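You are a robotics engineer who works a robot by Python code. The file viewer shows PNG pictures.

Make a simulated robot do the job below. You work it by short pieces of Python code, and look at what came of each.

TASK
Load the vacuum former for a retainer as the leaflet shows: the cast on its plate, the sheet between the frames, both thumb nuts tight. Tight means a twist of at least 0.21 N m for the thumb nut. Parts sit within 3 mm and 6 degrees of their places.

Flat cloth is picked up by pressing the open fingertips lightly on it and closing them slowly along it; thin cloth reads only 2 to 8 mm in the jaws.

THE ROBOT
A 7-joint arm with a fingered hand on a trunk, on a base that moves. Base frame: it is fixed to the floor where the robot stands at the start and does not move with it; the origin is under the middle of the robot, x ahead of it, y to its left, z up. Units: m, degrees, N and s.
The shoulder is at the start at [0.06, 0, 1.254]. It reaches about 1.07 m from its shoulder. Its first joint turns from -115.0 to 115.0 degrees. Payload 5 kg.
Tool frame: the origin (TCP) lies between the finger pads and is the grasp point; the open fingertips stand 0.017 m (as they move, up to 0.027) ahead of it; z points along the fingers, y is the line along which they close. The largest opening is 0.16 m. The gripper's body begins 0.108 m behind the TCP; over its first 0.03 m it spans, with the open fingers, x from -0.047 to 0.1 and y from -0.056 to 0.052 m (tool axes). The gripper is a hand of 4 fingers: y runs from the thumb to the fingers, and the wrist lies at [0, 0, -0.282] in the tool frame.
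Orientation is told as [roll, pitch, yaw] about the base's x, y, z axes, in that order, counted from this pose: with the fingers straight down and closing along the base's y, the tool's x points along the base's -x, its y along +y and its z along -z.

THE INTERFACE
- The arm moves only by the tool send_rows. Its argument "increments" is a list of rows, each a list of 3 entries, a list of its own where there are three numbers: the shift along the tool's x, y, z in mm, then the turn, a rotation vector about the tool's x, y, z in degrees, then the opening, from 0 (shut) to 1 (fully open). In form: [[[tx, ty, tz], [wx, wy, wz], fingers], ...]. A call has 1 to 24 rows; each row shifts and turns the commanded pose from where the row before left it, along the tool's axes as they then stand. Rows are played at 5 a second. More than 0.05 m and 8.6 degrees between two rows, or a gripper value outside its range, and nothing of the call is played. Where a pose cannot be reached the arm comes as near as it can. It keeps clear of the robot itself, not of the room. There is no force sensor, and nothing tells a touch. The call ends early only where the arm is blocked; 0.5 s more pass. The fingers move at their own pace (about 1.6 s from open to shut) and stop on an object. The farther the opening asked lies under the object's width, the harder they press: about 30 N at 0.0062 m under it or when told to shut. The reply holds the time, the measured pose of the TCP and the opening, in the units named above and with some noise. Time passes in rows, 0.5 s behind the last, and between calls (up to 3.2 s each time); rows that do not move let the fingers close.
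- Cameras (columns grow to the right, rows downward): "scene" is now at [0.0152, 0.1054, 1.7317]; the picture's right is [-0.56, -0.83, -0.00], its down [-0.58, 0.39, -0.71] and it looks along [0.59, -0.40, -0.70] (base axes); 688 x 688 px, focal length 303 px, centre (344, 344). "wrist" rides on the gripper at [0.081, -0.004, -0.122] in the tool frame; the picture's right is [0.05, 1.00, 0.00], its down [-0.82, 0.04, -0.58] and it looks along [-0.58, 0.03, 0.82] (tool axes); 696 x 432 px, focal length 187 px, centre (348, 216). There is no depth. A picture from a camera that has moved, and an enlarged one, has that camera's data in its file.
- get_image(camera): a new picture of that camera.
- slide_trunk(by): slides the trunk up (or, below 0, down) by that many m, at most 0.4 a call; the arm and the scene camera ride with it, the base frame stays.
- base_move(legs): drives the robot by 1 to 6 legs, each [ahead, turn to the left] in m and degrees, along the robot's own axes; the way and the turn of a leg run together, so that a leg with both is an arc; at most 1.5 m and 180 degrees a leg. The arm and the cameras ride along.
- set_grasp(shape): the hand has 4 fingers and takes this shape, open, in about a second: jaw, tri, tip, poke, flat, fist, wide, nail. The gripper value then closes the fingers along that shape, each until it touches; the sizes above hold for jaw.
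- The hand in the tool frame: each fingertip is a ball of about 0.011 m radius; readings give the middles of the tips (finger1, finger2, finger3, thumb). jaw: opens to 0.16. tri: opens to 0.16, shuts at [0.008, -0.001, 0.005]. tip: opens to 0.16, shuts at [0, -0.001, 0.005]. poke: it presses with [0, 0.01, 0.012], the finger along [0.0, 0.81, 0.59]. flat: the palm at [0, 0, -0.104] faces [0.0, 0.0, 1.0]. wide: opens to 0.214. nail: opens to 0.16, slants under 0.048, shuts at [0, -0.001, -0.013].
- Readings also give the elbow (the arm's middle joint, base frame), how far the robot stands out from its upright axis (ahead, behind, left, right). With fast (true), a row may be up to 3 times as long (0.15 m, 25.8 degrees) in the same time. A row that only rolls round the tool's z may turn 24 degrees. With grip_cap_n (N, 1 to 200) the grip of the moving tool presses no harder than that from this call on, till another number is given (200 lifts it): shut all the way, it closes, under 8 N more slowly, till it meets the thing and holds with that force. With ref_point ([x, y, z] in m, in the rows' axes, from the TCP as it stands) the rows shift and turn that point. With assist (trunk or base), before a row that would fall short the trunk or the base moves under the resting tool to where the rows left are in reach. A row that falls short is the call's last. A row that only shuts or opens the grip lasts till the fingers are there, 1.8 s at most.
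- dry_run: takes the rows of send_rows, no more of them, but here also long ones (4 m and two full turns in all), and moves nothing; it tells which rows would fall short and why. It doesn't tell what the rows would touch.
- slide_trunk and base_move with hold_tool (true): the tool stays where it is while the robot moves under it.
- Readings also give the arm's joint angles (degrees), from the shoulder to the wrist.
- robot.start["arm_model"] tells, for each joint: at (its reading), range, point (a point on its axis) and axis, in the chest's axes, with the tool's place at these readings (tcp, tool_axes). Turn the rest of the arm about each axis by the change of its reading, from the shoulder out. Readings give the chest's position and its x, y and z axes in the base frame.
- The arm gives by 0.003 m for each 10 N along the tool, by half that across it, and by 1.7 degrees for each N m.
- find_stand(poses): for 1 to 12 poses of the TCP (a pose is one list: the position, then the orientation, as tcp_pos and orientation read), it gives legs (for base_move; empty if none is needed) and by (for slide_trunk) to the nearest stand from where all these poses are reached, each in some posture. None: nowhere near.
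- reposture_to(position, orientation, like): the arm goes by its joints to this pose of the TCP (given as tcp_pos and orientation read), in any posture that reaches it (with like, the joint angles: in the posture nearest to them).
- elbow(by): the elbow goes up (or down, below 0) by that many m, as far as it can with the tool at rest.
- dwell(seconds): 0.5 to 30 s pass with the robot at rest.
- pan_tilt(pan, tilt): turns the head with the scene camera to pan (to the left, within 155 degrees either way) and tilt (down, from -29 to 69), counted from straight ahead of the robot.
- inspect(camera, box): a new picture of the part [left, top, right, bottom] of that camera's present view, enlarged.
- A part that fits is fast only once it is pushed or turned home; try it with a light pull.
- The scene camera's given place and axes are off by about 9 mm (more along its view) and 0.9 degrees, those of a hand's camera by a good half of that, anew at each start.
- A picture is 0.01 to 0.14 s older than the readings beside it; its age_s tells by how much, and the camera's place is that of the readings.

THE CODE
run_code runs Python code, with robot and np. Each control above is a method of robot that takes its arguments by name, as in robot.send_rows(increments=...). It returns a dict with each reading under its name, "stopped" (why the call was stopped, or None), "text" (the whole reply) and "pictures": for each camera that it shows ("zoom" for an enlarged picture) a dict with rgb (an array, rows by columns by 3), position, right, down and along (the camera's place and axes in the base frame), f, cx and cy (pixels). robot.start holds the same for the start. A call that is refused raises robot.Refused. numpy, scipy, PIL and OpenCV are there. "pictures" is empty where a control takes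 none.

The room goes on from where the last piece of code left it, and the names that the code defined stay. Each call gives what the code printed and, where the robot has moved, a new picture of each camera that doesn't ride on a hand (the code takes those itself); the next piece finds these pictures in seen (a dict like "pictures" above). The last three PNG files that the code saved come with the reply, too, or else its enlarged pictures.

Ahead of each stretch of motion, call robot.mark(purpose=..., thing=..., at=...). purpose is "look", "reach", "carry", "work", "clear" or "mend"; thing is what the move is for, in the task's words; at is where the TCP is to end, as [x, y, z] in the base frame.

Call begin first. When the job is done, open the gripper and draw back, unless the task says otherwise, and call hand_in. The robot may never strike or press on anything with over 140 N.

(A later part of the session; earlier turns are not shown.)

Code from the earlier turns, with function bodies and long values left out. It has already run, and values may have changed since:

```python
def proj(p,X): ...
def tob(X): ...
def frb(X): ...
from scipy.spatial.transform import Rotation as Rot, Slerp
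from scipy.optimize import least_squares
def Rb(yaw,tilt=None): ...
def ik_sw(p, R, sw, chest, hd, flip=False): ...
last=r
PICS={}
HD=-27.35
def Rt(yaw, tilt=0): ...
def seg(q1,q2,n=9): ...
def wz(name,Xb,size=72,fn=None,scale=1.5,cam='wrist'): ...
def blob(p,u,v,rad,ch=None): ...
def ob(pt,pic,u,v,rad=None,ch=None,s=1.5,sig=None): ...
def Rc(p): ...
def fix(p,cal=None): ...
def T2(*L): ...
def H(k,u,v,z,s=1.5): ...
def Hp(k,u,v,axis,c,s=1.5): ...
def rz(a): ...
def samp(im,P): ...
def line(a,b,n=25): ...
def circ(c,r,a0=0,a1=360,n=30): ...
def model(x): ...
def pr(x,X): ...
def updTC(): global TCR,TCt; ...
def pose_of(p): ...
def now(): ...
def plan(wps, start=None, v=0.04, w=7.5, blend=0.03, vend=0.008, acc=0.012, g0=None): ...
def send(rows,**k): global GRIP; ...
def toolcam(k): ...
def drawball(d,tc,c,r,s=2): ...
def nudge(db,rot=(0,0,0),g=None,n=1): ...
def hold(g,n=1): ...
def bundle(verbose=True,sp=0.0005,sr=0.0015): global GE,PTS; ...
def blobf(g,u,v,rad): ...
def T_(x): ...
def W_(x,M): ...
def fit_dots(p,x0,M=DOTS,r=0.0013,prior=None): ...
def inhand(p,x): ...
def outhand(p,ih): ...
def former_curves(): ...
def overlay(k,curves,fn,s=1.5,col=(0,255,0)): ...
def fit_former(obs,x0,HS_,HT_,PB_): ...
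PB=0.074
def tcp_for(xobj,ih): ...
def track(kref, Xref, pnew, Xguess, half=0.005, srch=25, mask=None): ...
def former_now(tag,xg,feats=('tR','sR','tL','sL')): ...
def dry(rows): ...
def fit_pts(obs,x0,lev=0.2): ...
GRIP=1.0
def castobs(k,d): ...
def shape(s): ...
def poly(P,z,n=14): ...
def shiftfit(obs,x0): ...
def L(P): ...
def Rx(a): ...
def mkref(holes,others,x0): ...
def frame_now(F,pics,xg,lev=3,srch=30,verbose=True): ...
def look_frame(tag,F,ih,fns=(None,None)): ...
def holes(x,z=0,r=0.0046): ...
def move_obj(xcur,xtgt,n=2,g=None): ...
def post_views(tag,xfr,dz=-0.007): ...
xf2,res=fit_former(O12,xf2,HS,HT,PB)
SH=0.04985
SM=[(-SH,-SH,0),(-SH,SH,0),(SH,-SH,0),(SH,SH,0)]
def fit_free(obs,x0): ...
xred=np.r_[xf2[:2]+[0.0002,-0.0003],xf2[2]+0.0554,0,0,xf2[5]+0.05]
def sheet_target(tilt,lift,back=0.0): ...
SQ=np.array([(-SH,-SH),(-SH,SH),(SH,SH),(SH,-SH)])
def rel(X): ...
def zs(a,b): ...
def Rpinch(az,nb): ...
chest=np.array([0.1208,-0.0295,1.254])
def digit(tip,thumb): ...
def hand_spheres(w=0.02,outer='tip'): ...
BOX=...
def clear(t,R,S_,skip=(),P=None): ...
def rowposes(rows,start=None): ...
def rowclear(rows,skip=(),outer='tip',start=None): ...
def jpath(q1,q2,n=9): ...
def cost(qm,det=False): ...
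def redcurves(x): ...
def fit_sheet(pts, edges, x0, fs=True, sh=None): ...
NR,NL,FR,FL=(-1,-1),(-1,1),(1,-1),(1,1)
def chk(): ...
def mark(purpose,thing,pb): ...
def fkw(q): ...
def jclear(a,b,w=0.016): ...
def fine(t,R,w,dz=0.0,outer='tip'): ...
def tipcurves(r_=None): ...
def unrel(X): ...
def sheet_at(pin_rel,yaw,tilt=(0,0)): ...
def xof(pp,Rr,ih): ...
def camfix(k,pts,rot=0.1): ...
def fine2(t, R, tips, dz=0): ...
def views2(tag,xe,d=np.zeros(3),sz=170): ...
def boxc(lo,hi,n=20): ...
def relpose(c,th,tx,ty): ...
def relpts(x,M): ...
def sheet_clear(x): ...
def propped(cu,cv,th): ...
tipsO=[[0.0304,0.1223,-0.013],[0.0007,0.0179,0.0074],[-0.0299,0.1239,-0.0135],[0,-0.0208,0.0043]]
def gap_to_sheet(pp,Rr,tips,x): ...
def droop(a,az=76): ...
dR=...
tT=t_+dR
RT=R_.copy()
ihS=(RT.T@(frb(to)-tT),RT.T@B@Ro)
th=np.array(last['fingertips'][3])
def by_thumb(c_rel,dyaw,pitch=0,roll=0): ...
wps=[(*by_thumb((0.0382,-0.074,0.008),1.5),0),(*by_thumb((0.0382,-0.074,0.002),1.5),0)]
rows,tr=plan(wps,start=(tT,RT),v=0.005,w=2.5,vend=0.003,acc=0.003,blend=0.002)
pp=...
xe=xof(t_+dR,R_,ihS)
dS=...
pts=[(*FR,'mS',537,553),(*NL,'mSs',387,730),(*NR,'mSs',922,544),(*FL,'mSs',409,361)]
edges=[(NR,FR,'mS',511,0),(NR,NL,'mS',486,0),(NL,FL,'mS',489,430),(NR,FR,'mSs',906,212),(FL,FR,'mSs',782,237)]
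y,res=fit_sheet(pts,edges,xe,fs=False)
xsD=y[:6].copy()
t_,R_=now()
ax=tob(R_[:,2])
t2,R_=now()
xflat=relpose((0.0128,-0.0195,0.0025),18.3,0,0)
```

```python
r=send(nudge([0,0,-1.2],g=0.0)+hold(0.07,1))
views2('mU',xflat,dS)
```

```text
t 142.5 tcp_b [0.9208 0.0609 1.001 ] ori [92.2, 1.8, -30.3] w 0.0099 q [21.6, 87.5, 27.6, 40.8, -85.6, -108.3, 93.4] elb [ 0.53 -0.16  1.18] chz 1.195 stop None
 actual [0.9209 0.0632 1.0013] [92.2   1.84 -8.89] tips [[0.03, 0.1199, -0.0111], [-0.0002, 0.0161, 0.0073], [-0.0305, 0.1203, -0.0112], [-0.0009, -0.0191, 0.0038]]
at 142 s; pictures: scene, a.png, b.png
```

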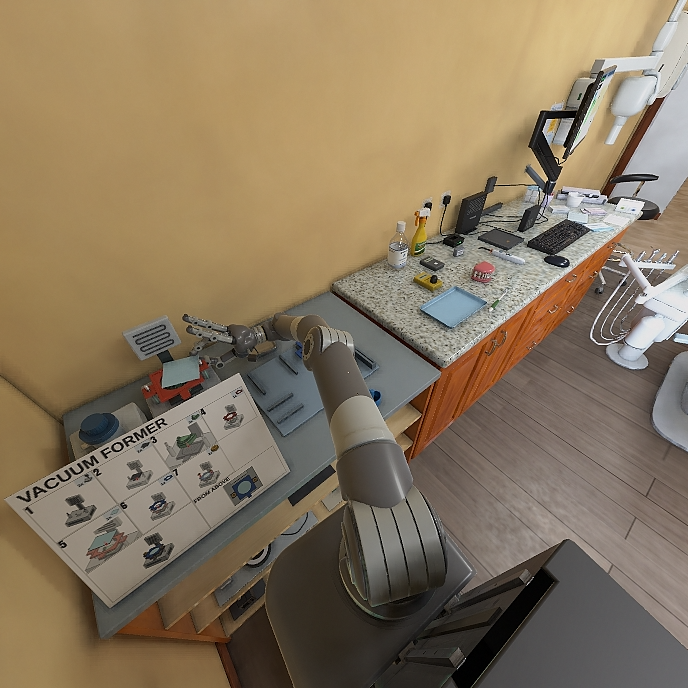

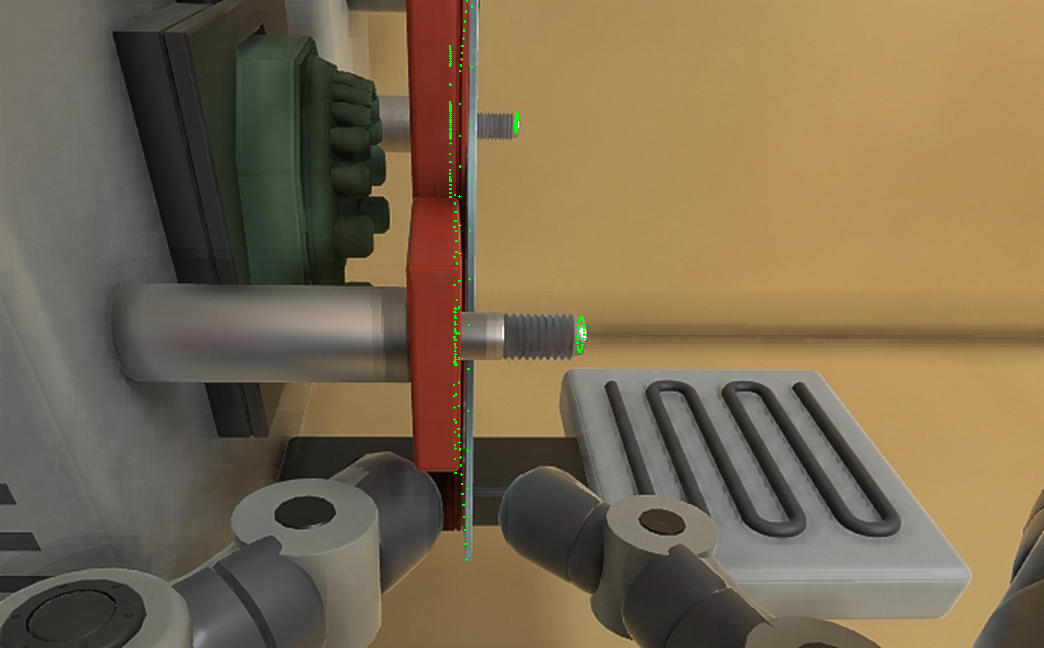

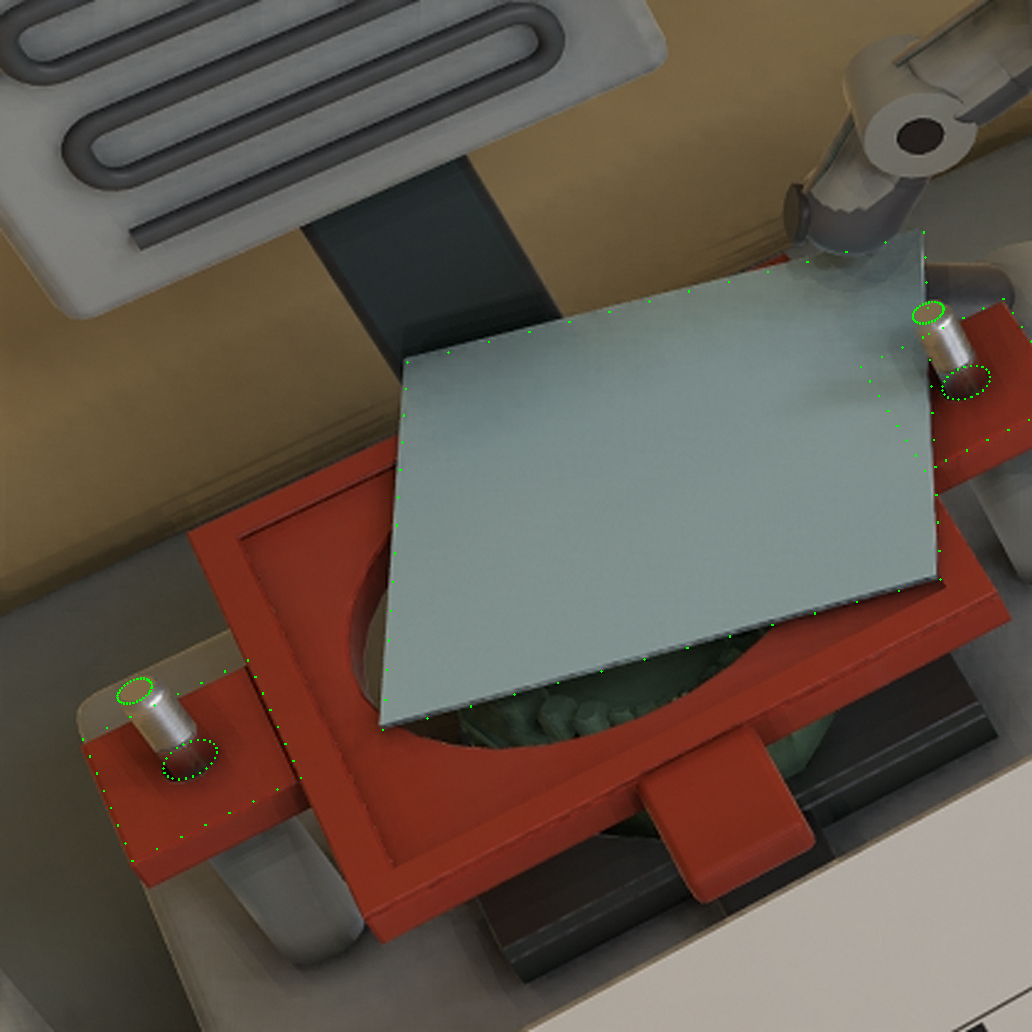

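```python
pts=[(*NL,'mUs',379,724),(*NR,'mUs',936,575),(*FL,'mUs',403,358),(*FR,'mUs',921,232)]
def flatfit(pts,x0,z=0.0025,edges=()):
    def f(y_):
        x=relpose((y_[0],y_[1],z),y_[2],0,0);o=[]
        for sx,sy,k,u,v in pts:o+=list(proj(fix(PICS[k]),W_(x,(sx*SH,sy*SH,0)))*1.5-[u,v])
        for a,b,k,u,v in edges:
            A_,B2=proj(fix(PICS[k]),W_(x,[(a[0]*SH,a[1]*SH,0),(b[0]*SH,b[1]*SH,0)]))*1.5;d=(B2-A_)/np.linalg.norm(B2-A_);e=np.array([u,v])-A_;o.append(d[0]*e[1]-d[1]*e[0])
        return np.array(o)
    s=least_squares(f,x0,x_scale=[1e-3,1e-3,1]);print('sheet rel',s.x,s.fun.round(1));return s.x
sF=flatfit(pts,[0.013,-0.019,18]);print(relpts(relpose((*sF[:2],.0025),sF[2],0,0),SM).round(4))
chL=chest+[0,0,-0.06]
TG={'drag0':((0.8826,0.125,1.017),Rt(-19,-10)),'drag1':((0.8826,0.141,1.017),Rt(-1,-10)),'blueG':((0.741,-0.304,0.911),Rb(91)),'blueP':((0.818,0.143,1.01),Rb(89)),'nutG':((0.635,-0.27,0.91),Rb(60)),'postR':((0.8806,0.0671,1.03),Rb(90)),'postL':((0.8836,0.2147,1.03),Rb(0))}
print(tob(Rt(0,-10)[:,2]))
for ch in(chL,chest):
  for flip,sw in((False,30),(False,10),(True,-25)):
    print('trunk',round(ch[2],3),'flip',flip,'sw',sw)
    for k,(p_,R_) in TG.items():
        q_,e_,P_=ik_sw(frb(np.array(p_)),R_,sw,ch,HD,flip);print('  ',k,q_.round(0),round(e_,3),tob(P_[3]).round(2))
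```

```text
sheet rel [ 0.0145 -0.0192 18.3902] [-0.3  1.5 -0.4  0.7  1.2  0.4 -0.5 -3. ]
[[-0.0485 -0.0508  0.0025]
 [-0.0171  0.0438  0.0025]
 [ 0.0461 -0.0822  0.0025]
 [ 0.0775  0.0124  0.0025]]
[ 0.1736  0.     -0.9848]
trunk 1.194 flip False sw 30
   drag0 [  5.  51.  40.  73. -61.  72. -57.] 0.0 [ 0.5  -0.03  1.42]
   drag1 [  5.  50.  40.  74. -57.  69. -75.] 0.0 [ 0.5  -0.03  1.42]
   blueG [ 47.  55.  38.  82. -55.  65. 155.] 0.0 [ 0.4  -0.24  1.39]
   blueP [   7.   49.   41.   78.  -55.   77. -169.] 0.0 [ 0.49 -0.03  1.43]
   nutG [  60.   46.   44.  106.  -58.   54. -163.] 0.0 [ 0.33 -0.25  1.44]
   postR [  8.  54.  37.  62. -56.  87. 175.] 0.0 [ 0.51 -0.05  1.39]
   postL [ -8.  59.  35.  50. -58.  93. -89.] 0.0 [0.53 0.04 1.36]
trunk 1.194 flip False sw 10
   drag0 [ -9.  45.  14.  73. -36.  65. -67.] 0.0 [0.48 0.03 1.44]
   drag1 [ -9.  45.  14.  74. -32.  62. -86.] 0.0 [0.48 0.03 1.44]
   blueG [ 32.  49.  13.  82. -29.  58. 143.] 0.0 [ 0.44 -0.18  1.42]
   blueP [  -9.   43.   15.   78.  -31.   71. -180.] 0.0 [0.47 0.03 1.45]
   nutG [ 39.  38.  16. 106. -28.  45. 180.] 0.0 [ 0.38 -0.17  1.48]
   postR [ -4.  50.  13.  62. -34.  82. 167.] 0.0 [0.5  0.01 1.41]
   postL [-17.  56.  12.  50. -36.  89. -95.] 0.0 [0.52 0.08 1.38]
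trunk 1.194 flip True sw -25
   drag0 [ -37.   49.  -34.   73. -138.  -66.  124.] 0.0 [0.46 0.15 1.42]
   drag1 [ -37.   49.  -34.   74. -134.  -65.  104.] 0.0 [0.46 0.15 1.42]
   blueG [   3.   53.  -32.   82. -131.  -63.  -33.] 0.0 [ 0.51 -0.06  1.4 ]
   blueP [ -39.   47.  -35.   78. -131.  -75.   17.] 0.0 [0.45 0.16 1.43]
   nutG [  -4.   43.  -38.  106. -129.  -51.  -17.] 0.0 [ 0.47 -0.02  1.45]
   postR [ -27.   53.  -32.   62. -129.  -85.   16.] 0.0 [0.5  0.11 1.4 ]
   postL [ -35.   58.  -29.   50. -128.  -91.  123.] 0.0 [0.5  0.16 1.37]
trunk 1.254 flip False sw 30
   drag0 [  5.  55.  38.  75. -62.  65. -53.] 0.0 [ 0.52 -0.03  1.45]
   drag1 [  5.  55.  38.  75. -58.  62. -71.] 0.0 [ 0.51 -0.03  1.45]
   blueG [ 45.  60.  35.  81. -56.  60. 158.] 0.0 [ 0.42 -0.25  1.42]
   blueP [   6.   53.   39.   80.  -55.   70. -165.] 0.0 [ 0.51 -0.03  1.46]
   nutG [  56.   52.   39.  105.  -61.   48. -158.] 0.0 [ 0.35 -0.26  1.47]
   postR [  8.  58.  36.  64. -55.  80. 179.] 0.0 [ 0.52 -0.05  1.43]
   postL [ -8.  63.  34.  53. -56.  85. -85.] 0.0 [0.54 0.04 1.4 ]
trunk 1.254 flip False sw 10
   drag0 [ -9.  50.  13.  75. -35.  58. -63.] 0.0 [0.5  0.04 1.48]
   drag1 [ -9.  49.  13.  75. -31.  55. -82.] 0.0 [0.5  0.04 1.48]
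   blueG [ 31.  55.  12.  81. -28.  52. 145.] 0.0 [ 0.46 -0.19  1.44]
   blueP [  -9.   47.   14.   80.  -30.   64. -177.] 0.0 [0.49 0.04 1.49]
   nutG [  37.   44.   14.  105.  -28.   38. -177.] 0.0 [ 0.41 -0.19  1.5 ]
   postR [ -4.  53.  12.  64. -32.  75. 170.] 0.0 [0.52 0.01 1.45]
   postL [-17.  59.  12.  53. -34.  81. -92.] 0.0 [0.53 0.08 1.42]
trunk 1.254 flip True sw -25
   drag0 [ -36.   53.  -32.   75. -138.  -59.  121.] 0.0 [0.48 0.16 1.46]
   drag1 [ -37.   53.  -32.   75. -134.  -58.  100.] 0.0 [0.48 0.16 1.46]
   blueG [   4.   59.  -29.   81. -131.  -57.  -36.] 0.0 [ 0.52 -0.07  1.43]
   blueP [ -38.   51.  -33.   80. -132.  -68.   13.] 0.0 [0.47 0.16 1.47]
   nutG [  -1.   49.  -34.  105. -126.  -45.  -23.] 0.0 [ 0.49 -0.04  1.48]
   postR [ -27.   56.  -30.   64. -131.  -78.   13.] 0.0 [0.51 0.11 1.44]
   postL [ -35.   61.  -29.   53. -129.  -84.  119.] 0.0 [0.5  0.17 1.41]
at 142 s; pictures: none, as the robot has not moved
```

```python
camS=np.array(fix(PICS['mUs'])['position']);print('cam',tob(camS))
def segdist(a,b,c,d):
    s_=np.linspace(0,1,60)[:,None];A_=a+(b-a)*s_;C2=c+(d-c)*s_;return np.linalg.norm(A_[:,None]-C2[None],axis=2).min()
def vis(P_,X): return round(min(segdist(camS,frb(X),P_[1],P_[3])-0.075,segdist(camS,frb(X),P_[3],P_[5])-0.06,segdist(camS,frb(X),P_[3],P_[3])-0.085),3)
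VP=[unrel((-.05,.05,0)),unrel((-.05,-.05,0)),unrel((0,PB,.02)),unrel((0,-PB,.02))]
for flip,sw in((True,-25),(True,-40),(True,-55),(True,30),(True,45)):
    print('flip',flip,'sw',sw)
    for k,(p_,R_) in TG.items():
        q_,e_,P_=ik_sw(frb(np.array(p_)),R_,sw,chL,HD,flip);print('  ',k,q_.round(0),tob(P_[3]).round(2),[float(vis(P_,X)) for X in VP])
```

```text
cam [0.14   0.1246 1.6672]
flip True sw -25
   drag0 [ -37.   49.  -34.   73. -138.  -66.  124.] [0.46 0.15 1.42] [-0.057, -0.055, -0.056, -0.038]
   drag1 [ -37.   49.  -34.   74. -134.  -65.  104.] [0.46 0.15 1.42] [-0.058, -0.054, -0.056, -0.037]
   blueG [   3.   53.  -32.   82. -131.  -63.  -33.] [ 0.51 -0.06  1.4 ] [0.125, 0.082, 0.138, 0.076]
   blueP [ -39.   47.  -35.   78. -131.  -75.   17.] [0.45 0.16 1.43] [-0.062, -0.05, -0.062, -0.034]
   nutG [  -4.   43.  -38.  106. -129.  -51.  -17.] [ 0.47 -0.02  1.45] [0.093, 0.054, 0.103, 0.046]
   postR [ -27.   53.  -32.   62. -129.  -85.   16.] [0.5  0.11 1.4 ] [-0.013, -0.056, -0.016, -0.072]
   postL [ -35.   58.  -29.   50. -128.  -91.  123.] [0.5  0.16 1.37] [-0.063, -0.042, -0.071, -0.024]
flip True sw -40
   drag0 [ -46.   55.  -51.   73. -119.  -72.  117.] [0.46 0.2  1.4 ] [-0.05, -0.013, -0.051, 0.005]
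   drag1 [ -46.   55.  -51.   74. -116.  -72.   97.] [0.46 0.2  1.4 ] [-0.048, -0.012, -0.05, 0.007]
   blueG [  -6.   60.  -48.   82. -113.  -70.  -40.] [ 0.53 -0.02  1.37] [0.096, 0.048, 0.105, 0.034]
   blueP [ -48.   53.  -52.   78. -114.  -82.   11.] [0.44 0.21 1.4 ] [-0.04, -0.006, -0.041, 0.012]
   nutG [ -15.   52.  -55.  106. -109.  -61.  -25.] [0.5  0.03 1.41] [0.053, 0.01, 0.059, -0.002]
   postR [ -34.   58.  -48.   62. -112.  -91.   12.] [0.5  0.14 1.38] [-0.047, -0.058, -0.054, -0.04]
   postL [ -41.   62.  -46.   50. -111.  -96.  119.] [0.49 0.19 1.35] [-0.055, -0.015, -0.064, 0.005]
flip True sw -55
   drag0 [ -51.   63.  -66.   73. -101.  -80.  113.] [0.46 0.23 1.36] [-0.011, 0.025, -0.015, 0.046]
   drag1 [-52.  62. -66.  74. -98. -80.  94.] [0.45 0.23 1.36] [-0.009, 0.026, -0.014, 0.047]
   blueG [-13.  68. -62.  82. -95. -80. -43.] [0.55 0.02 1.32] [0.065, 0.013, 0.072, -0.007]
   blueP [-54.  62. -67.  78. -97. -91.   8.] [0.44 0.24 1.36] [0.001, 0.035, -0.01, 0.055]
   nutG [-22.  63. -67. 106. -92. -74. -28.] [0.53 0.07 1.36] [0.014, -0.031, 0.015, -0.051]
   postR [-39.  64. -64.  62. -95. -98.  10.] [0.5  0.17 1.35] [-0.071, -0.027, -0.079, -0.009]
   postL [ -45.   67.  -61.   50.  -94. -102.  118.] [0.49 0.21 1.33] [-0.033, 0.012, -0.036, 0.032]
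flip True sw 30
   drag0 [  5.  51.  40.  73. 159. -72. 163.] [ 0.5  -0.03  1.42] [0.099, 0.056, 0.107, 0.048]
   drag1 [  5.  50.  40.  74. 160. -69. 143.] [ 0.5  -0.03  1.42] [0.099, 0.057, 0.106, 0.048]
   blueG [ 47.  55.  38.  82. 160. -65.  11.] [ 0.4  -0.24  1.39] [0.234, 0.205, 0.251, 0.21]
   blueP [  7.  49.  41.  78. 169. -77.  55.] [ 0.49 -0.03  1.43] [0.103, 0.061, 0.101, 0.052]
   nutG [ 60.  46.  44. 106. 151. -54.  46.] [ 0.33 -0.25  1.44] [0.237, 0.211, 0.252, 0.217]
   postR [  8.  54.  37.  62. 174. -87.  45.] [ 0.51 -0.05  1.39] [0.115, 0.07, 0.127, 0.063]
   postL [ -8.  59.  35.  50. 177. -93. 146.] [0.53 0.04 1.36] [0.042, -0.005, 0.044, -0.025]
flip True sw 45
   drag0 [ 13.  57.  56.  73. 147. -80. 172.] [ 0.51 -0.07  1.38] [0.128, 0.087, 0.113, 0.058]
   drag1 [ 13.  57.  56.  74. 148. -77. 153.] [ 0.51 -0.07  1.39] [0.128, 0.088, 0.111, 0.057]
   blueG [ 55.  62.  53.  82. 148. -74.  21.] [ 0.38 -0.28  1.35] [0.252, 0.227, 0.27, 0.235]
   blueP [ 15.  56.  57.  78. 157. -85.  65.] [ 0.51 -0.08  1.39] [0.123, 0.088, 0.104, 0.055]
   nutG [ 69.  55.  59. 106. 139. -65.  59.] [ 0.3 -0.3  1.4] [0.258, 0.236, 0.275, 0.245]
   postR [ 14.  60.  54.  62. 162. -93.  54.] [ 0.52 -0.08  1.37] [0.142, 0.097, 0.157, 0.092]
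   postL [ -3.  64.  51.  50. 165. -98. 154.] [0.54 0.02 1.34] [0.064, 0.015, 0.069, -0.006]
at 142 s; pictures: none, as the robot has not moved
```

```python
PADS=np.array([0,0.1235,-0.014])
def padpose(sx,lift,tilt=15,m=(-0.006,-0.020),pads=PADS):
    # sx: sheet (cu,cv,theta); pads' middle over sheet point m, ball bottoms 'lift' above the sheet's top
    c_=np.array(sx[:2])+rz(-sx[2])[:2,:2]@np.array(m);R=Rb(-sx[2]+xred[5])@Rx(-tilt)
    return tob(frb(unrel((c_[0],c_[1],0.0025+0.0105+lift)))-R@pads),R
tbP,RPp=padpose(sF,0.02);print(tbP,rel(tbP),tob(RPp[:,2]))
t_,R_=now();p_=tob(t_);w1=tob(t_-R_[:,2]*0.04)+[0,0,0.002]
Rm=Slerp([0,1],Rot.from_matrix([R_,RPp]))([0.15,0.6]).as_matrix()
wps=[(w1,R_,0.1),(np.array([0.90,-0.005,1.02]),Rm[0],0.1),(np.array([0.865,-0.025,1.03]),Rm[1],0.1),(tbP,RPp,0.1)]
rows,tr=plan(wps,v=0.03,w=7,vend=0.008,acc=0.008,blend=0.012)
BOX['sheet']=((0.83,0.055,0.995),(0.962,0.19,1.0));BOX['frames']=((0.79,0.05,0.985),(0.945,0.232,1.0))
for pp,Rr,g in rowposes(rows,(t_+dS,R_)):
    print(rel(tob(pp)).round(3),gap_to_sheet(pp,Rr,tipsO,relpose((*sF[:2],.0025),sF[2],0,0)),fine(pp,Rr,0.016))
dry(rows)
for sw in(10,0,-10,-25):
    for sx,l_ in((sF,0.02),((0,0,0),0)):
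        tb,Rn=padpose(sx,l_);q_,e_,P_=ik_sw(frb(tb),Rn,sw,chL,HD,True);print(sw,q_.round(0),[float(vis(P_,X)) for X in VP])
print(fine(frb(tb),Rn,0.016))
```

```text
[ 0.8458 -0.0042  0.9838] [-0.034  -0.146  -0.0125] [ 0.0865  0.2439 -0.9659]
[ 0.04  -0.086  0.003] [0.0056, 0.009, 0.0269] {'body': 0.0104, 'ear': 0.0107, 'postR': 0.0222, 'postL': 0.1416, 'heater': 0.0212, 'column': 0.0626, 'deck': 0.0104, 'wall': 0.0924, 'leaflet': 0.1498}
[ 0.038 -0.101  0.003] [0.0113, 0.0138, 0.0375] {'body': 0.0251, 'ear': 0.0106, 'postR': 0.0257, 'postL': 0.1564, 'heater': 0.0369, 'column': 0.0772, 'deck': 0.02, 'wall': 0.0949, 'leaflet': 0.1559}
[ 0.033 -0.121  0.007] [0.0271, 0.0306, 0.0555] {'body': 0.0451, 'ear': 0.0199, 'postR': 0.0358, 'postL': 0.1761, 'heater': 0.0543, 'column': 0.0977, 'deck': 0.0315, 'wall': 0.1002, 'leaflet': 0.1646}
[ 0.025 -0.139  0.017] [0.0458, 0.0502, 0.075] {'body': 0.0646, 'ear': 0.0355, 'postR': 0.0482, 'postL': 0.1918, 'heater': 0.0619, 'column': 0.1169, 'deck': 0.0501, 'wall': 0.1105, 'leaflet': 0.1711}
[ 0.018 -0.149  0.023] [0.0598, 0.0609, 0.0852] {'body': 0.0768, 'ear': 0.0473, 'postR': 0.0545, 'postL': 0.1994, 'heater': 0.0621, 'column': 0.1197, 'deck': 0.062, 'wall': 0.1169, 'leaflet': 0.172}
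[ 0.011 -0.153  0.025] [0.0684, 0.0648, 0.0883] {'body': 0.0799, 'ear': 0.0539, 'postR': 0.0556, 'postL': 0.1928, 'heater': 0.0574, 'column': 0.1145, 'deck': 0.0678, 'wall': 0.1211, 'leaflet': 0.168}
[ 0.004 -0.157  0.027] [0.077, 0.0688, 0.0911] {'body': 0.0823, 'ear': 0.0574, 'postR': 0.0575, 'postL': 0.1856, 'heater': 0.0537, 'column': 0.1094, 'deck': 0.0739, 'wall': 0.1246, 'leaflet': 0.163}
[-0.003 -0.161  0.029] [0.0855, 0.073, 0.0935] {'body': 0.0849, 'ear': 0.0597, 'postR': 0.06, 'postL': 0.1785, 'heater': 0.0512, 'column': 0.1046, 'deck': 0.0802, 'wall': 0.128, 'leaflet': 0.1571}
[-0.01  -0.165  0.031] [0.0941, 0.0773, 0.0957] {'body': 0.0875, 'ear': 0.0622, 'postR': 0.0628, 'postL': 0.1718, 'heater': 0.0464, 'column': 0.1005, 'deck': 0.0867, 'wall': 0.1314, 'leaflet': 0.1503}
[-0.015 -0.165  0.027] [0.0975, 0.0754, 0.0905] {'body': 0.0814, 'ear': 0.0578, 'postR': 0.0602, 'postL': 0.159, 'heater': 0.0393, 'column': 0.091, 'deck': 0.086, 'wall': 0.1336, 'leaflet': 0.1399}
[-0.02  -0.16   0.017] [0.0963, 0.0683, 0.0786] {'body': 0.0598, 'ear': 0.0477, 'postR': 0.0419, 'postL': 0.1416, 'heater': 0.0312, 'column': 0.0784, 'deck': 0.0779, 'wall': 0.1346, 'leaflet': 0.1268}
[-0.023 -0.157  0.008] [0.0956, 0.0638, 0.0689] {'body': 0.0414, 'ear': 0.0404, 'postR': 0.0278, 'postL': 0.126, 'heater': 0.0275, 'column': 0.0639, 'deck': 0.0669, 'wall': 0.1356, 'leaflet': 0.116}
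[-0.026 -0.154  0.001] [0.0952, 0.0611, 0.0614] {'body': 0.0265, 'ear': 0.0285, 'postR': 0.0191, 'postL': 0.1118, 'heater': 0.0267, 'column': 0.0546, 'deck': 0.0578, 'wall': 0.1365, 'leaflet': 0.1076}
[-0.029 -0.151 -0.005] [0.0951, 0.0598, 0.0559] {'body': 0.0148, 'ear': 0.0173, 'postR': 0.0132, 'postL': 0.1017, 'heater': 0.0273, 'column': 0.0501, 'deck': 0.0506, 'wall': 0.1373, 'leaflet': 0.1014}
[-0.03  -0.149 -0.009] [0.095, 0.0593, 0.0521] {'body': 0.0059, 'ear': 0.009, 'postR': 0.0114, 'postL': 0.095, 'heater': 0.028, 'column': 0.0481, 'deck': 0.0453, 'wall': 0.138, 'leaflet': 0.0971}
[-0.032 -0.148 -0.012] [0.095, 0.0592, 0.0498] {'body': -0.0002, 'ear': 0.0035, 'postR': 0.0083, 'postL': 0.091, 'heater': 0.0291, 'column': 0.0469, 'deck': 0.0417, 'wall': 0.1385, 'leaflet': 0.0944}
[-0.033 -0.147 -0.014] [0.095, 0.0593, 0.0477] {'body': -0.0061, 'ear': -0.0013, 'postR': 0.0056, 'postL': 0.0877, 'heater': 0.0311, 'column': 0.046, 'deck': 0.0382, 'wall': 0.139, 'leaflet': 0.092}
17 every row is in reach
fingertips at the last pose, as now bent (base frame): [[0.838, -0.206, 1.025], [0.799, -0.298, 0.981], [0.884, -0.245, 1.025], [0.776, -0.325, 0.975]]
10 [  10.   45.   14.   80. -158.  -61.  116.] [0.125, 0.086, 0.136, 0.08]
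10 [   7.   54.   12.   67. -154.  -73.  103.] [0.123, 0.08, 0.136, 0.073]
0 [   1.   44.    0.   80. -145.  -63.  109.] [0.096, 0.057, 0.106, 0.049]
0 [   0.   53.    0.   67. -143.  -74.   97.] [0.1, 0.055, 0.111, 0.046]
-10 [  -8.   45.  -14.   80. -132.  -66.  102.] [0.067, 0.027, 0.076, 0.017]
-10 [  -7.   54.  -12.   67. -131.  -77.   93.] [0.075, 0.03, 0.083, 0.018]
-25 [ -20.   49.  -34.   80. -113.  -73.   96.] [0.023, -0.019, 0.025, -0.032]
-25 [ -16.   57.  -30.   67. -113.  -83.   88.] [0.038, -0.009, 0.039, -0.025]
{'body': -0.008, 'ear': -0.0048, 'postR': 0.0083, 'postL': 0.0797, 'heater': 0.0386, 'column': 0.0459, 'deck': 0.0167, 'wall': 0.1168, 'leaflet': 0.1264}
at 142 s; pictures: scene
```

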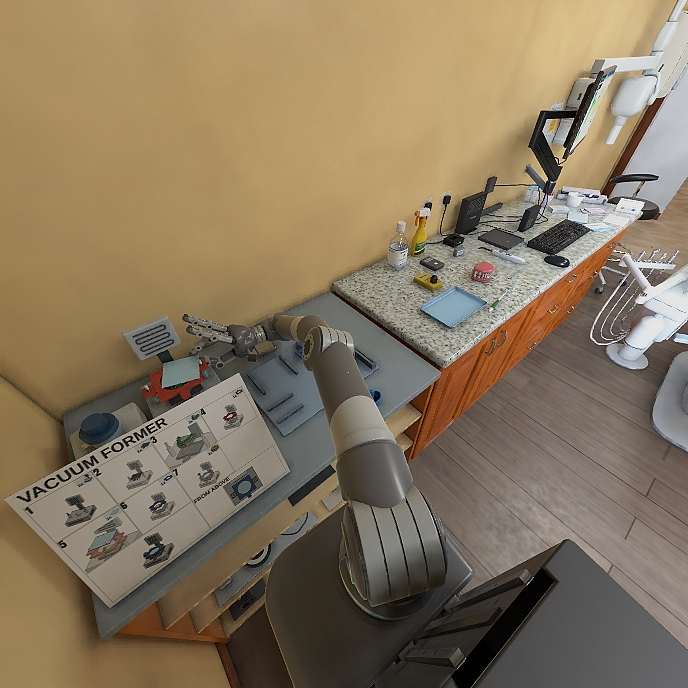

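```python
def fine3(t,R,w):
    S_=hand_spheres(w,'tip');keep=~((np.abs(S_[:,0])==0.03)&(S_[:,3]==0.012)&np.isin(np.arange(len(S_)),np.r_[26:30,38:42]));S_=S_[keep]
    X=tob(t+S_[:,:3]@R.T);Xr=(X-xred[:3])@rz(xred[5]);rad=S_[:,3]+0.001
    def bx(lo,hi,m=slice(None)): return round(float((np.linalg.norm(np.maximum(np.maximum(np.array(lo)-Xr,Xr-np.array(hi)),0),axis=1)-rad)[m].min()),4)
    return dict(body_mid=bx((-.059,-.059,-.007),(.059,.059,.0025),slice(0,18)),body=bx((-.059,-.059,-.007),(.059,.059,.0025)),ear=bx((-.018,-.0885,-.007),(.018,.0885,0)),post=bx((-.004,-.078,-.05),(.004,-.07,.0215)),deck=bx((-.072,-.0975,-.11),(.1,.0975,-.0554)),heater=bx((.073,-.056,.045),(.11,.056,.151)))
print(hand_spheres(0.016)[24:44].round(3)[[1,2,5,6,13,14,17,18]])
MP=(-0.006,-0.027)
for tilt in(10,13):
    for sx in(sF,(-0.001,0.001,0)):
        tb,Rn=padpose(sx,-0.002,tilt,MP);print(tilt,fine3(frb(tb),Rn,0.016))
tbP,RPp=padpose(sF,0.015,12,MP)
Rm=Slerp([0,1],Rot.from_matrix([R_,RPp]))([0.15,0.62]).as_matrix()
wps=[(w1,R_,0.1),(np.array([0.90,-0.005,1.015]),Rm[0],0.1),(np.array([0.865,-0.025,1.015]),Rm[1],0.1),(tbP,RPp,0.1)]
rows,tr=plan(wps,start=(t_+dS,R_),v=0.03,w=7,vend=0.008,acc=0.008,blend=0.012)
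L_=[fine3(pp,Rr,0.016) for pp,Rr,g in rowposes(rows,(t_+dS,R_))];print({k:min(l[k] for l in L_) for k in L_[0]},L_[-1])
print([min(gap_to_sheet(pp,Rr,tipsO,relpose((*sF[:2],.0025),sF[2],0,0))) for pp,Rr,g in rowposes(rows,(t_+dS,R_))][:4],rowclear(rows))
dry(rows)
```

```text
[[ 0.03   0.035 -0.105  0.012]
 [ 0.03   0.098  0.004  0.012]
 [ 0.03   0.068 -0.06   0.012]
 [-0.03   0.124 -0.014  0.012]
 [-0.03   0.035 -0.105  0.012]
 [-0.03   0.098  0.004  0.012]
 [-0.03   0.068 -0.06   0.012]
 [-0.02  -0.026 -0.13   0.028]]
10 {'body_mid': 0.0556, 'body': -0.0044, 'ear': 0.0019, 'post': 0.0061, 'deck': 0.0373, 'heater': 0.0419}
10 {'body_mid': 0.0436, 'body': -0.0044, 'ear': -0.0008, 'post': 0.0135, 'deck': 0.0283, 'heater': 0.0386}
13 {'body_mid': 0.0549, 'body': -0.0044, 'ear': 0.002, 'post': 0.0051, 'deck': 0.0328, 'heater': 0.0425}
13 {'body_mid': 0.0427, 'body': -0.0044, 'ear': -0.0008, 'post': 0.0123, 'deck': 0.0232, 'heater': 0.039}
{'body_mid': 0.0077, 'body': 0.0077, 'ear': 0.007, 'post': 0.0134, 'deck': 0.0104, 'heater': 0.0276} {'body_mid': 0.0583, 'body': 0.0126, 'ear': 0.0168, 'post': 0.0134, 'deck': 0.0453, 'heater': 0.0342}
[0.0052, 0.0106, 0.0268, 0.0457] {'heater': np.float64(0.021), 'column': np.float64(0.053), 'deck': np.float64(0.013), 'frames': np.float64(-0.013), 'sheet': np.float64(-0.009), 'wall': np.float64(0.094), 'bench': np.float64(0.019), 'bluedev': np.float64(0.149), 'leaflet': np.float64(0.09)}
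17 every row is in reach
fingertips at the last pose, as now bent (base frame): [[0.833, -0.21, 1.022], [0.792, -0.304, 0.983], [0.878, -0.249, 1.022], [0.769, -0.331, 0.978]]
at 142 s; pictures: scene
```

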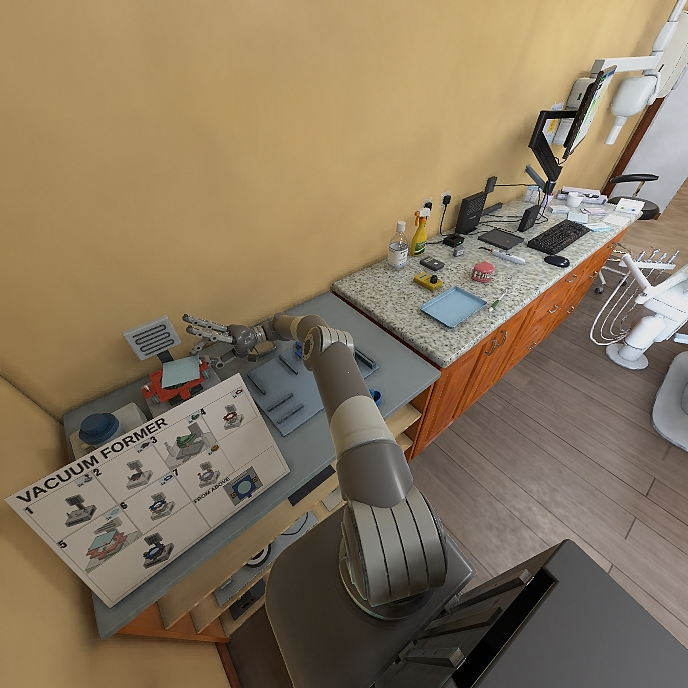

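```python
mark('mend','sheet',tbP)
r=send(rows)
t_,R_=now()
for i in(0,2): print(rel(tob(t_+R_@np.array(last['fingertips'][i]))))
xflat=relpose((*sF[:2],.0025),sF[2],0,0)
def ballc(k,d=np.zeros(3),idx=(0,2)):
    t_,R_=now();q_=fix(PICS[k]);a=np.radians(np.arange(0,360,12));o=[]
    for i in idx:
        c_=t_+d+R_@np.array(last['fingertips'][i]);n_=c_-q_['position'];n_/=np.linalg.norm(n_);e1=np.cross(n_,q_['down']);e1/=np.linalg.norm(e1);e2=np.cross(n_,e1);o.append(c_+0.010*(np.outer(np.cos(a),e1)+np.outer(np.sin(a),e2)))
    return o
def views3(tag,xe):
    wz(tag,unrel((0.0,-0.01,0.0)),size=150)
    overlay(tag,[W_(xe,poly(SQ,0))]+redcurves(xred)[:2]+[W_(xf2,c) for c in former_curves()[4::5]]+ballc(tag),'a.png')
    wz(tag+'s',unrel((0.005,-0.005,0.012)),size=70,cam='scene')
    overlay(tag+'s',[W_(xe,poly(SQ,0))]+[W_(xf2,c) for c in former_curves()[4::5]]+ballc(tag+'s'),'b.png')
views3('nA',xflat)
```

```text
t 146.4 tcp_b [ 0.8435 -0.0149  0.9867] ori [12.1, -0.2, -40.7] w 0.0135 q [-9.2, 44.6, -15.8, 79.9, -134.0, -67.0, 104.3] elb [0.48 0.02 1.44] chz 1.1938 stop None
 actual [ 0.8428 -0.0132  0.9869] [ 12.25  -0.15 -19.44] tips [[0.03, 0.1245, -0.0149], [-0.0006, 0.0177, 0.0066], [-0.03, 0.1253, -0.0152], [0.0001, -0.0203, 0.0045]]
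[-0.0281 -0.0331  0.0316]
[ 0.0291 -0.0513  0.0322]
at 146 s; pictures: scene, a.png, b.png
```

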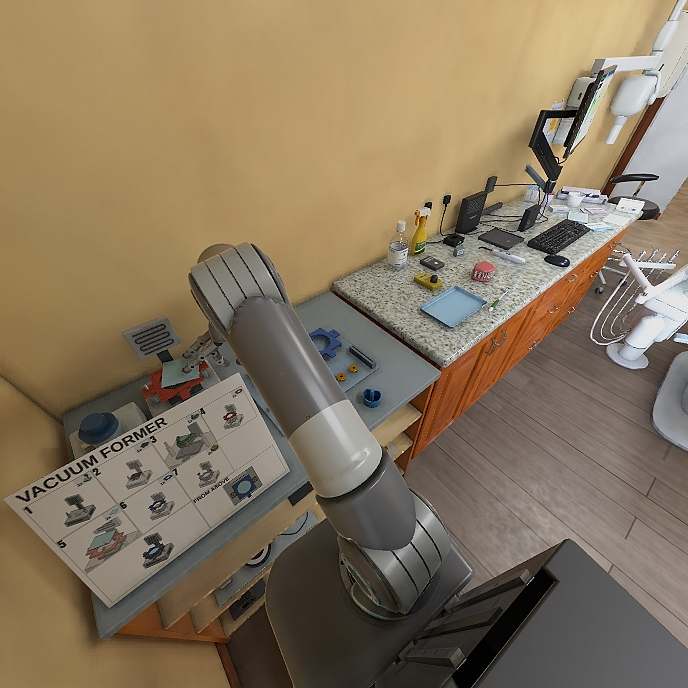

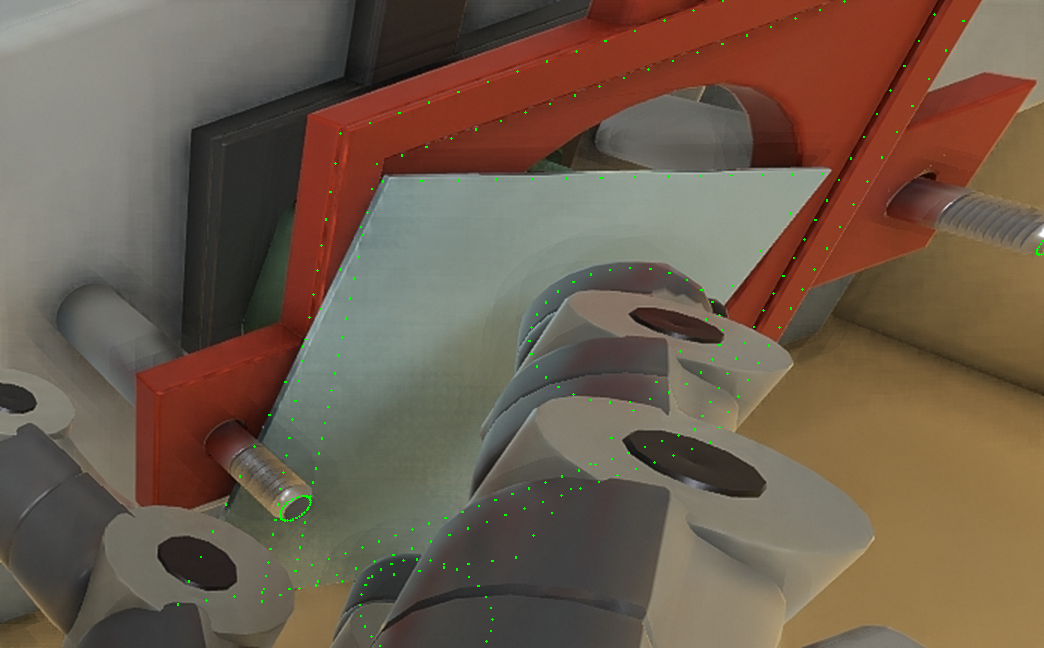

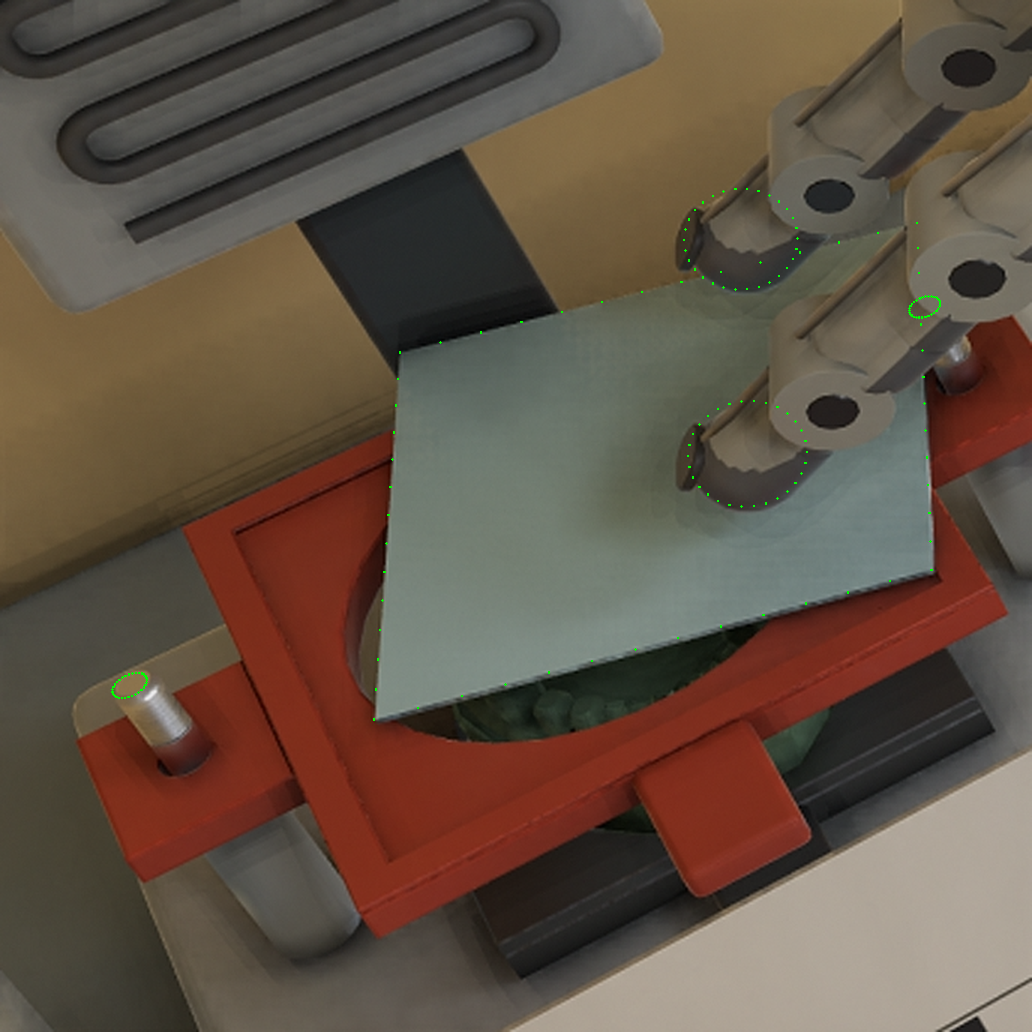

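```python
t_,R_=now();tb=tob(t_)+[0,0,-0.0195]
rows,tr=plan([(tb,R_,0.1)],v=0.008,vend=0.002,acc=0.004)
mark('mend','sheet',tb)
r=send(rows)
t_,R_=now()
for i in(0,2): print(rel(tob(t_+R_@np.array(last['fingertips'][i]))))
views3('nB',xflat)
```

```text
t 147.7 tcp_b [ 0.8425 -0.0137  0.9685] ori [12.3, -0.1, -40.5] w 0.0135 q [-9.2, 46.1, -15.8, 80.3, -133.6, -65.2, 102.7] elb [0.49 0.02 1.43] chz 1.1938 stop None
 actual [ 0.843  -0.0134  0.9689] [ 12.23   0.   -19.39] tips [[0.0302, 0.1259, -0.0163], [-0.0006, 0.0177, 0.0066], [-0.0303, 0.1257, -0.0159], [0.0001, -0.0203, 0.0045]]
[-0.0277 -0.0322  0.0153]
[ 0.0297 -0.0512  0.0148]
at 148 s; pictures: scene, a.png, b.png
```

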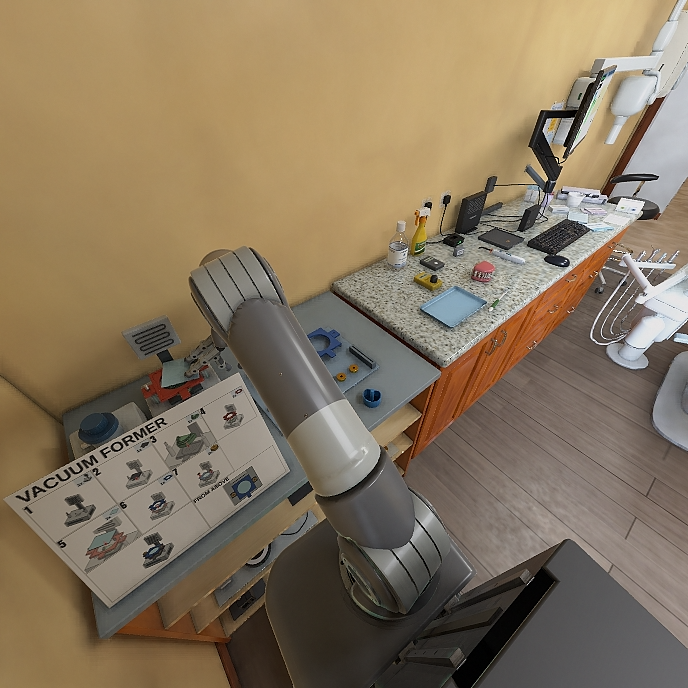

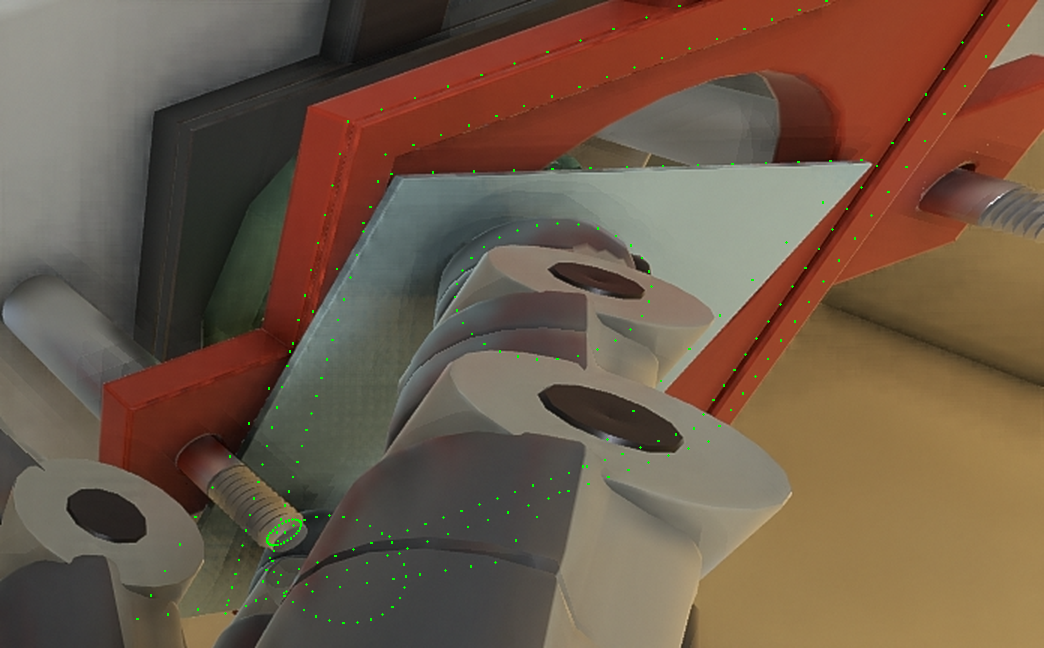

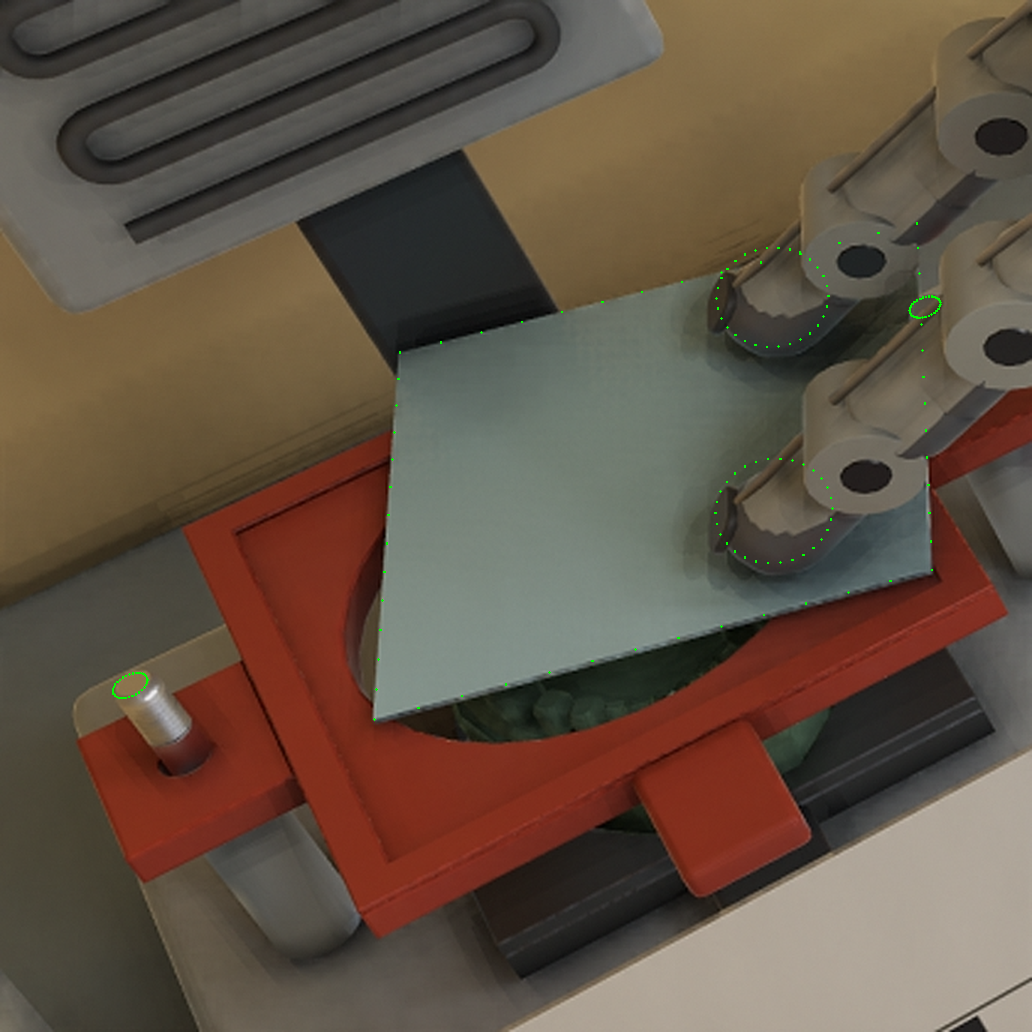

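```python
def slide_rows(s_from,s_to,dz,n):
    t_,R_=now();pp,Rr=t_,R_;rows=[]
    c0=frb(unrel((s_from[0],s_from[1],0)))
    for a in np.linspace(0,1,n+1)[1:]:
        e=a*a*(3-2*a)*0.5+a*0.5;s_=np.array(s_from)+(np.array(s_to)-s_from)*e;Q=rz(-(s_[2]-s_from[2]))
        p2=frb(unrel((s_[0],s_[1],0)))+Q@(t_-c0)+[0,0,dz*a];R2=Q@R_
        rows.append([(Rr.T@(p2-pp)*1e3).round(3).tolist(),Rot.from_matrix(Rr.T@R2).as_rotvec(degrees=True).round(3).tolist(),GRIP]);pp,Rr=p2,R2
    return rows,tob(pp)
sMid=np.array(sF)*0.45+np.array([0,0,0])*0.55
rows,tb=slide_rows(np.array(sF),sMid,-0.0005,6)
mark('mend','sheet',tb)
r=send(nudge([0,0,-1.5])+rows)
t_,R_=now();print('miss',(tob(t_)-tb).round(4))
for i in(0,2): print(rel(tob(t_+R_@np.array(last['fingertips'][i]))))
views3('nC',relpose((*sMid[:2],.0025),sMid[2],0,0))
```

```text
t 149.6 tcp_b [ 0.8592 -0.0099  0.9683] ori [12.9, -0.3, -30.7] w 0.0135 q [-6.4, 49.5, -12.2, 73.2, -134.6, -70.5, 97.7] elb [0.5  0.01 1.42] chz 1.1935 stop None
 actual [ 0.8591 -0.0082  0.9686] [13.02 -0.17 -9.47] tips [[0.0297, 0.1238, -0.0137], [-0.0006, 0.0177, 0.0066], [-0.0302, 0.1238, -0.0138], [0.0001, -0.0203, 0.0045]]
miss [-0.0007  0.0017  0.0002]
[-0.033  -0.0292  0.0135]
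[ 0.0263 -0.0379  0.0137]
at 150 s; pictures: scene, a.png, b.png
```

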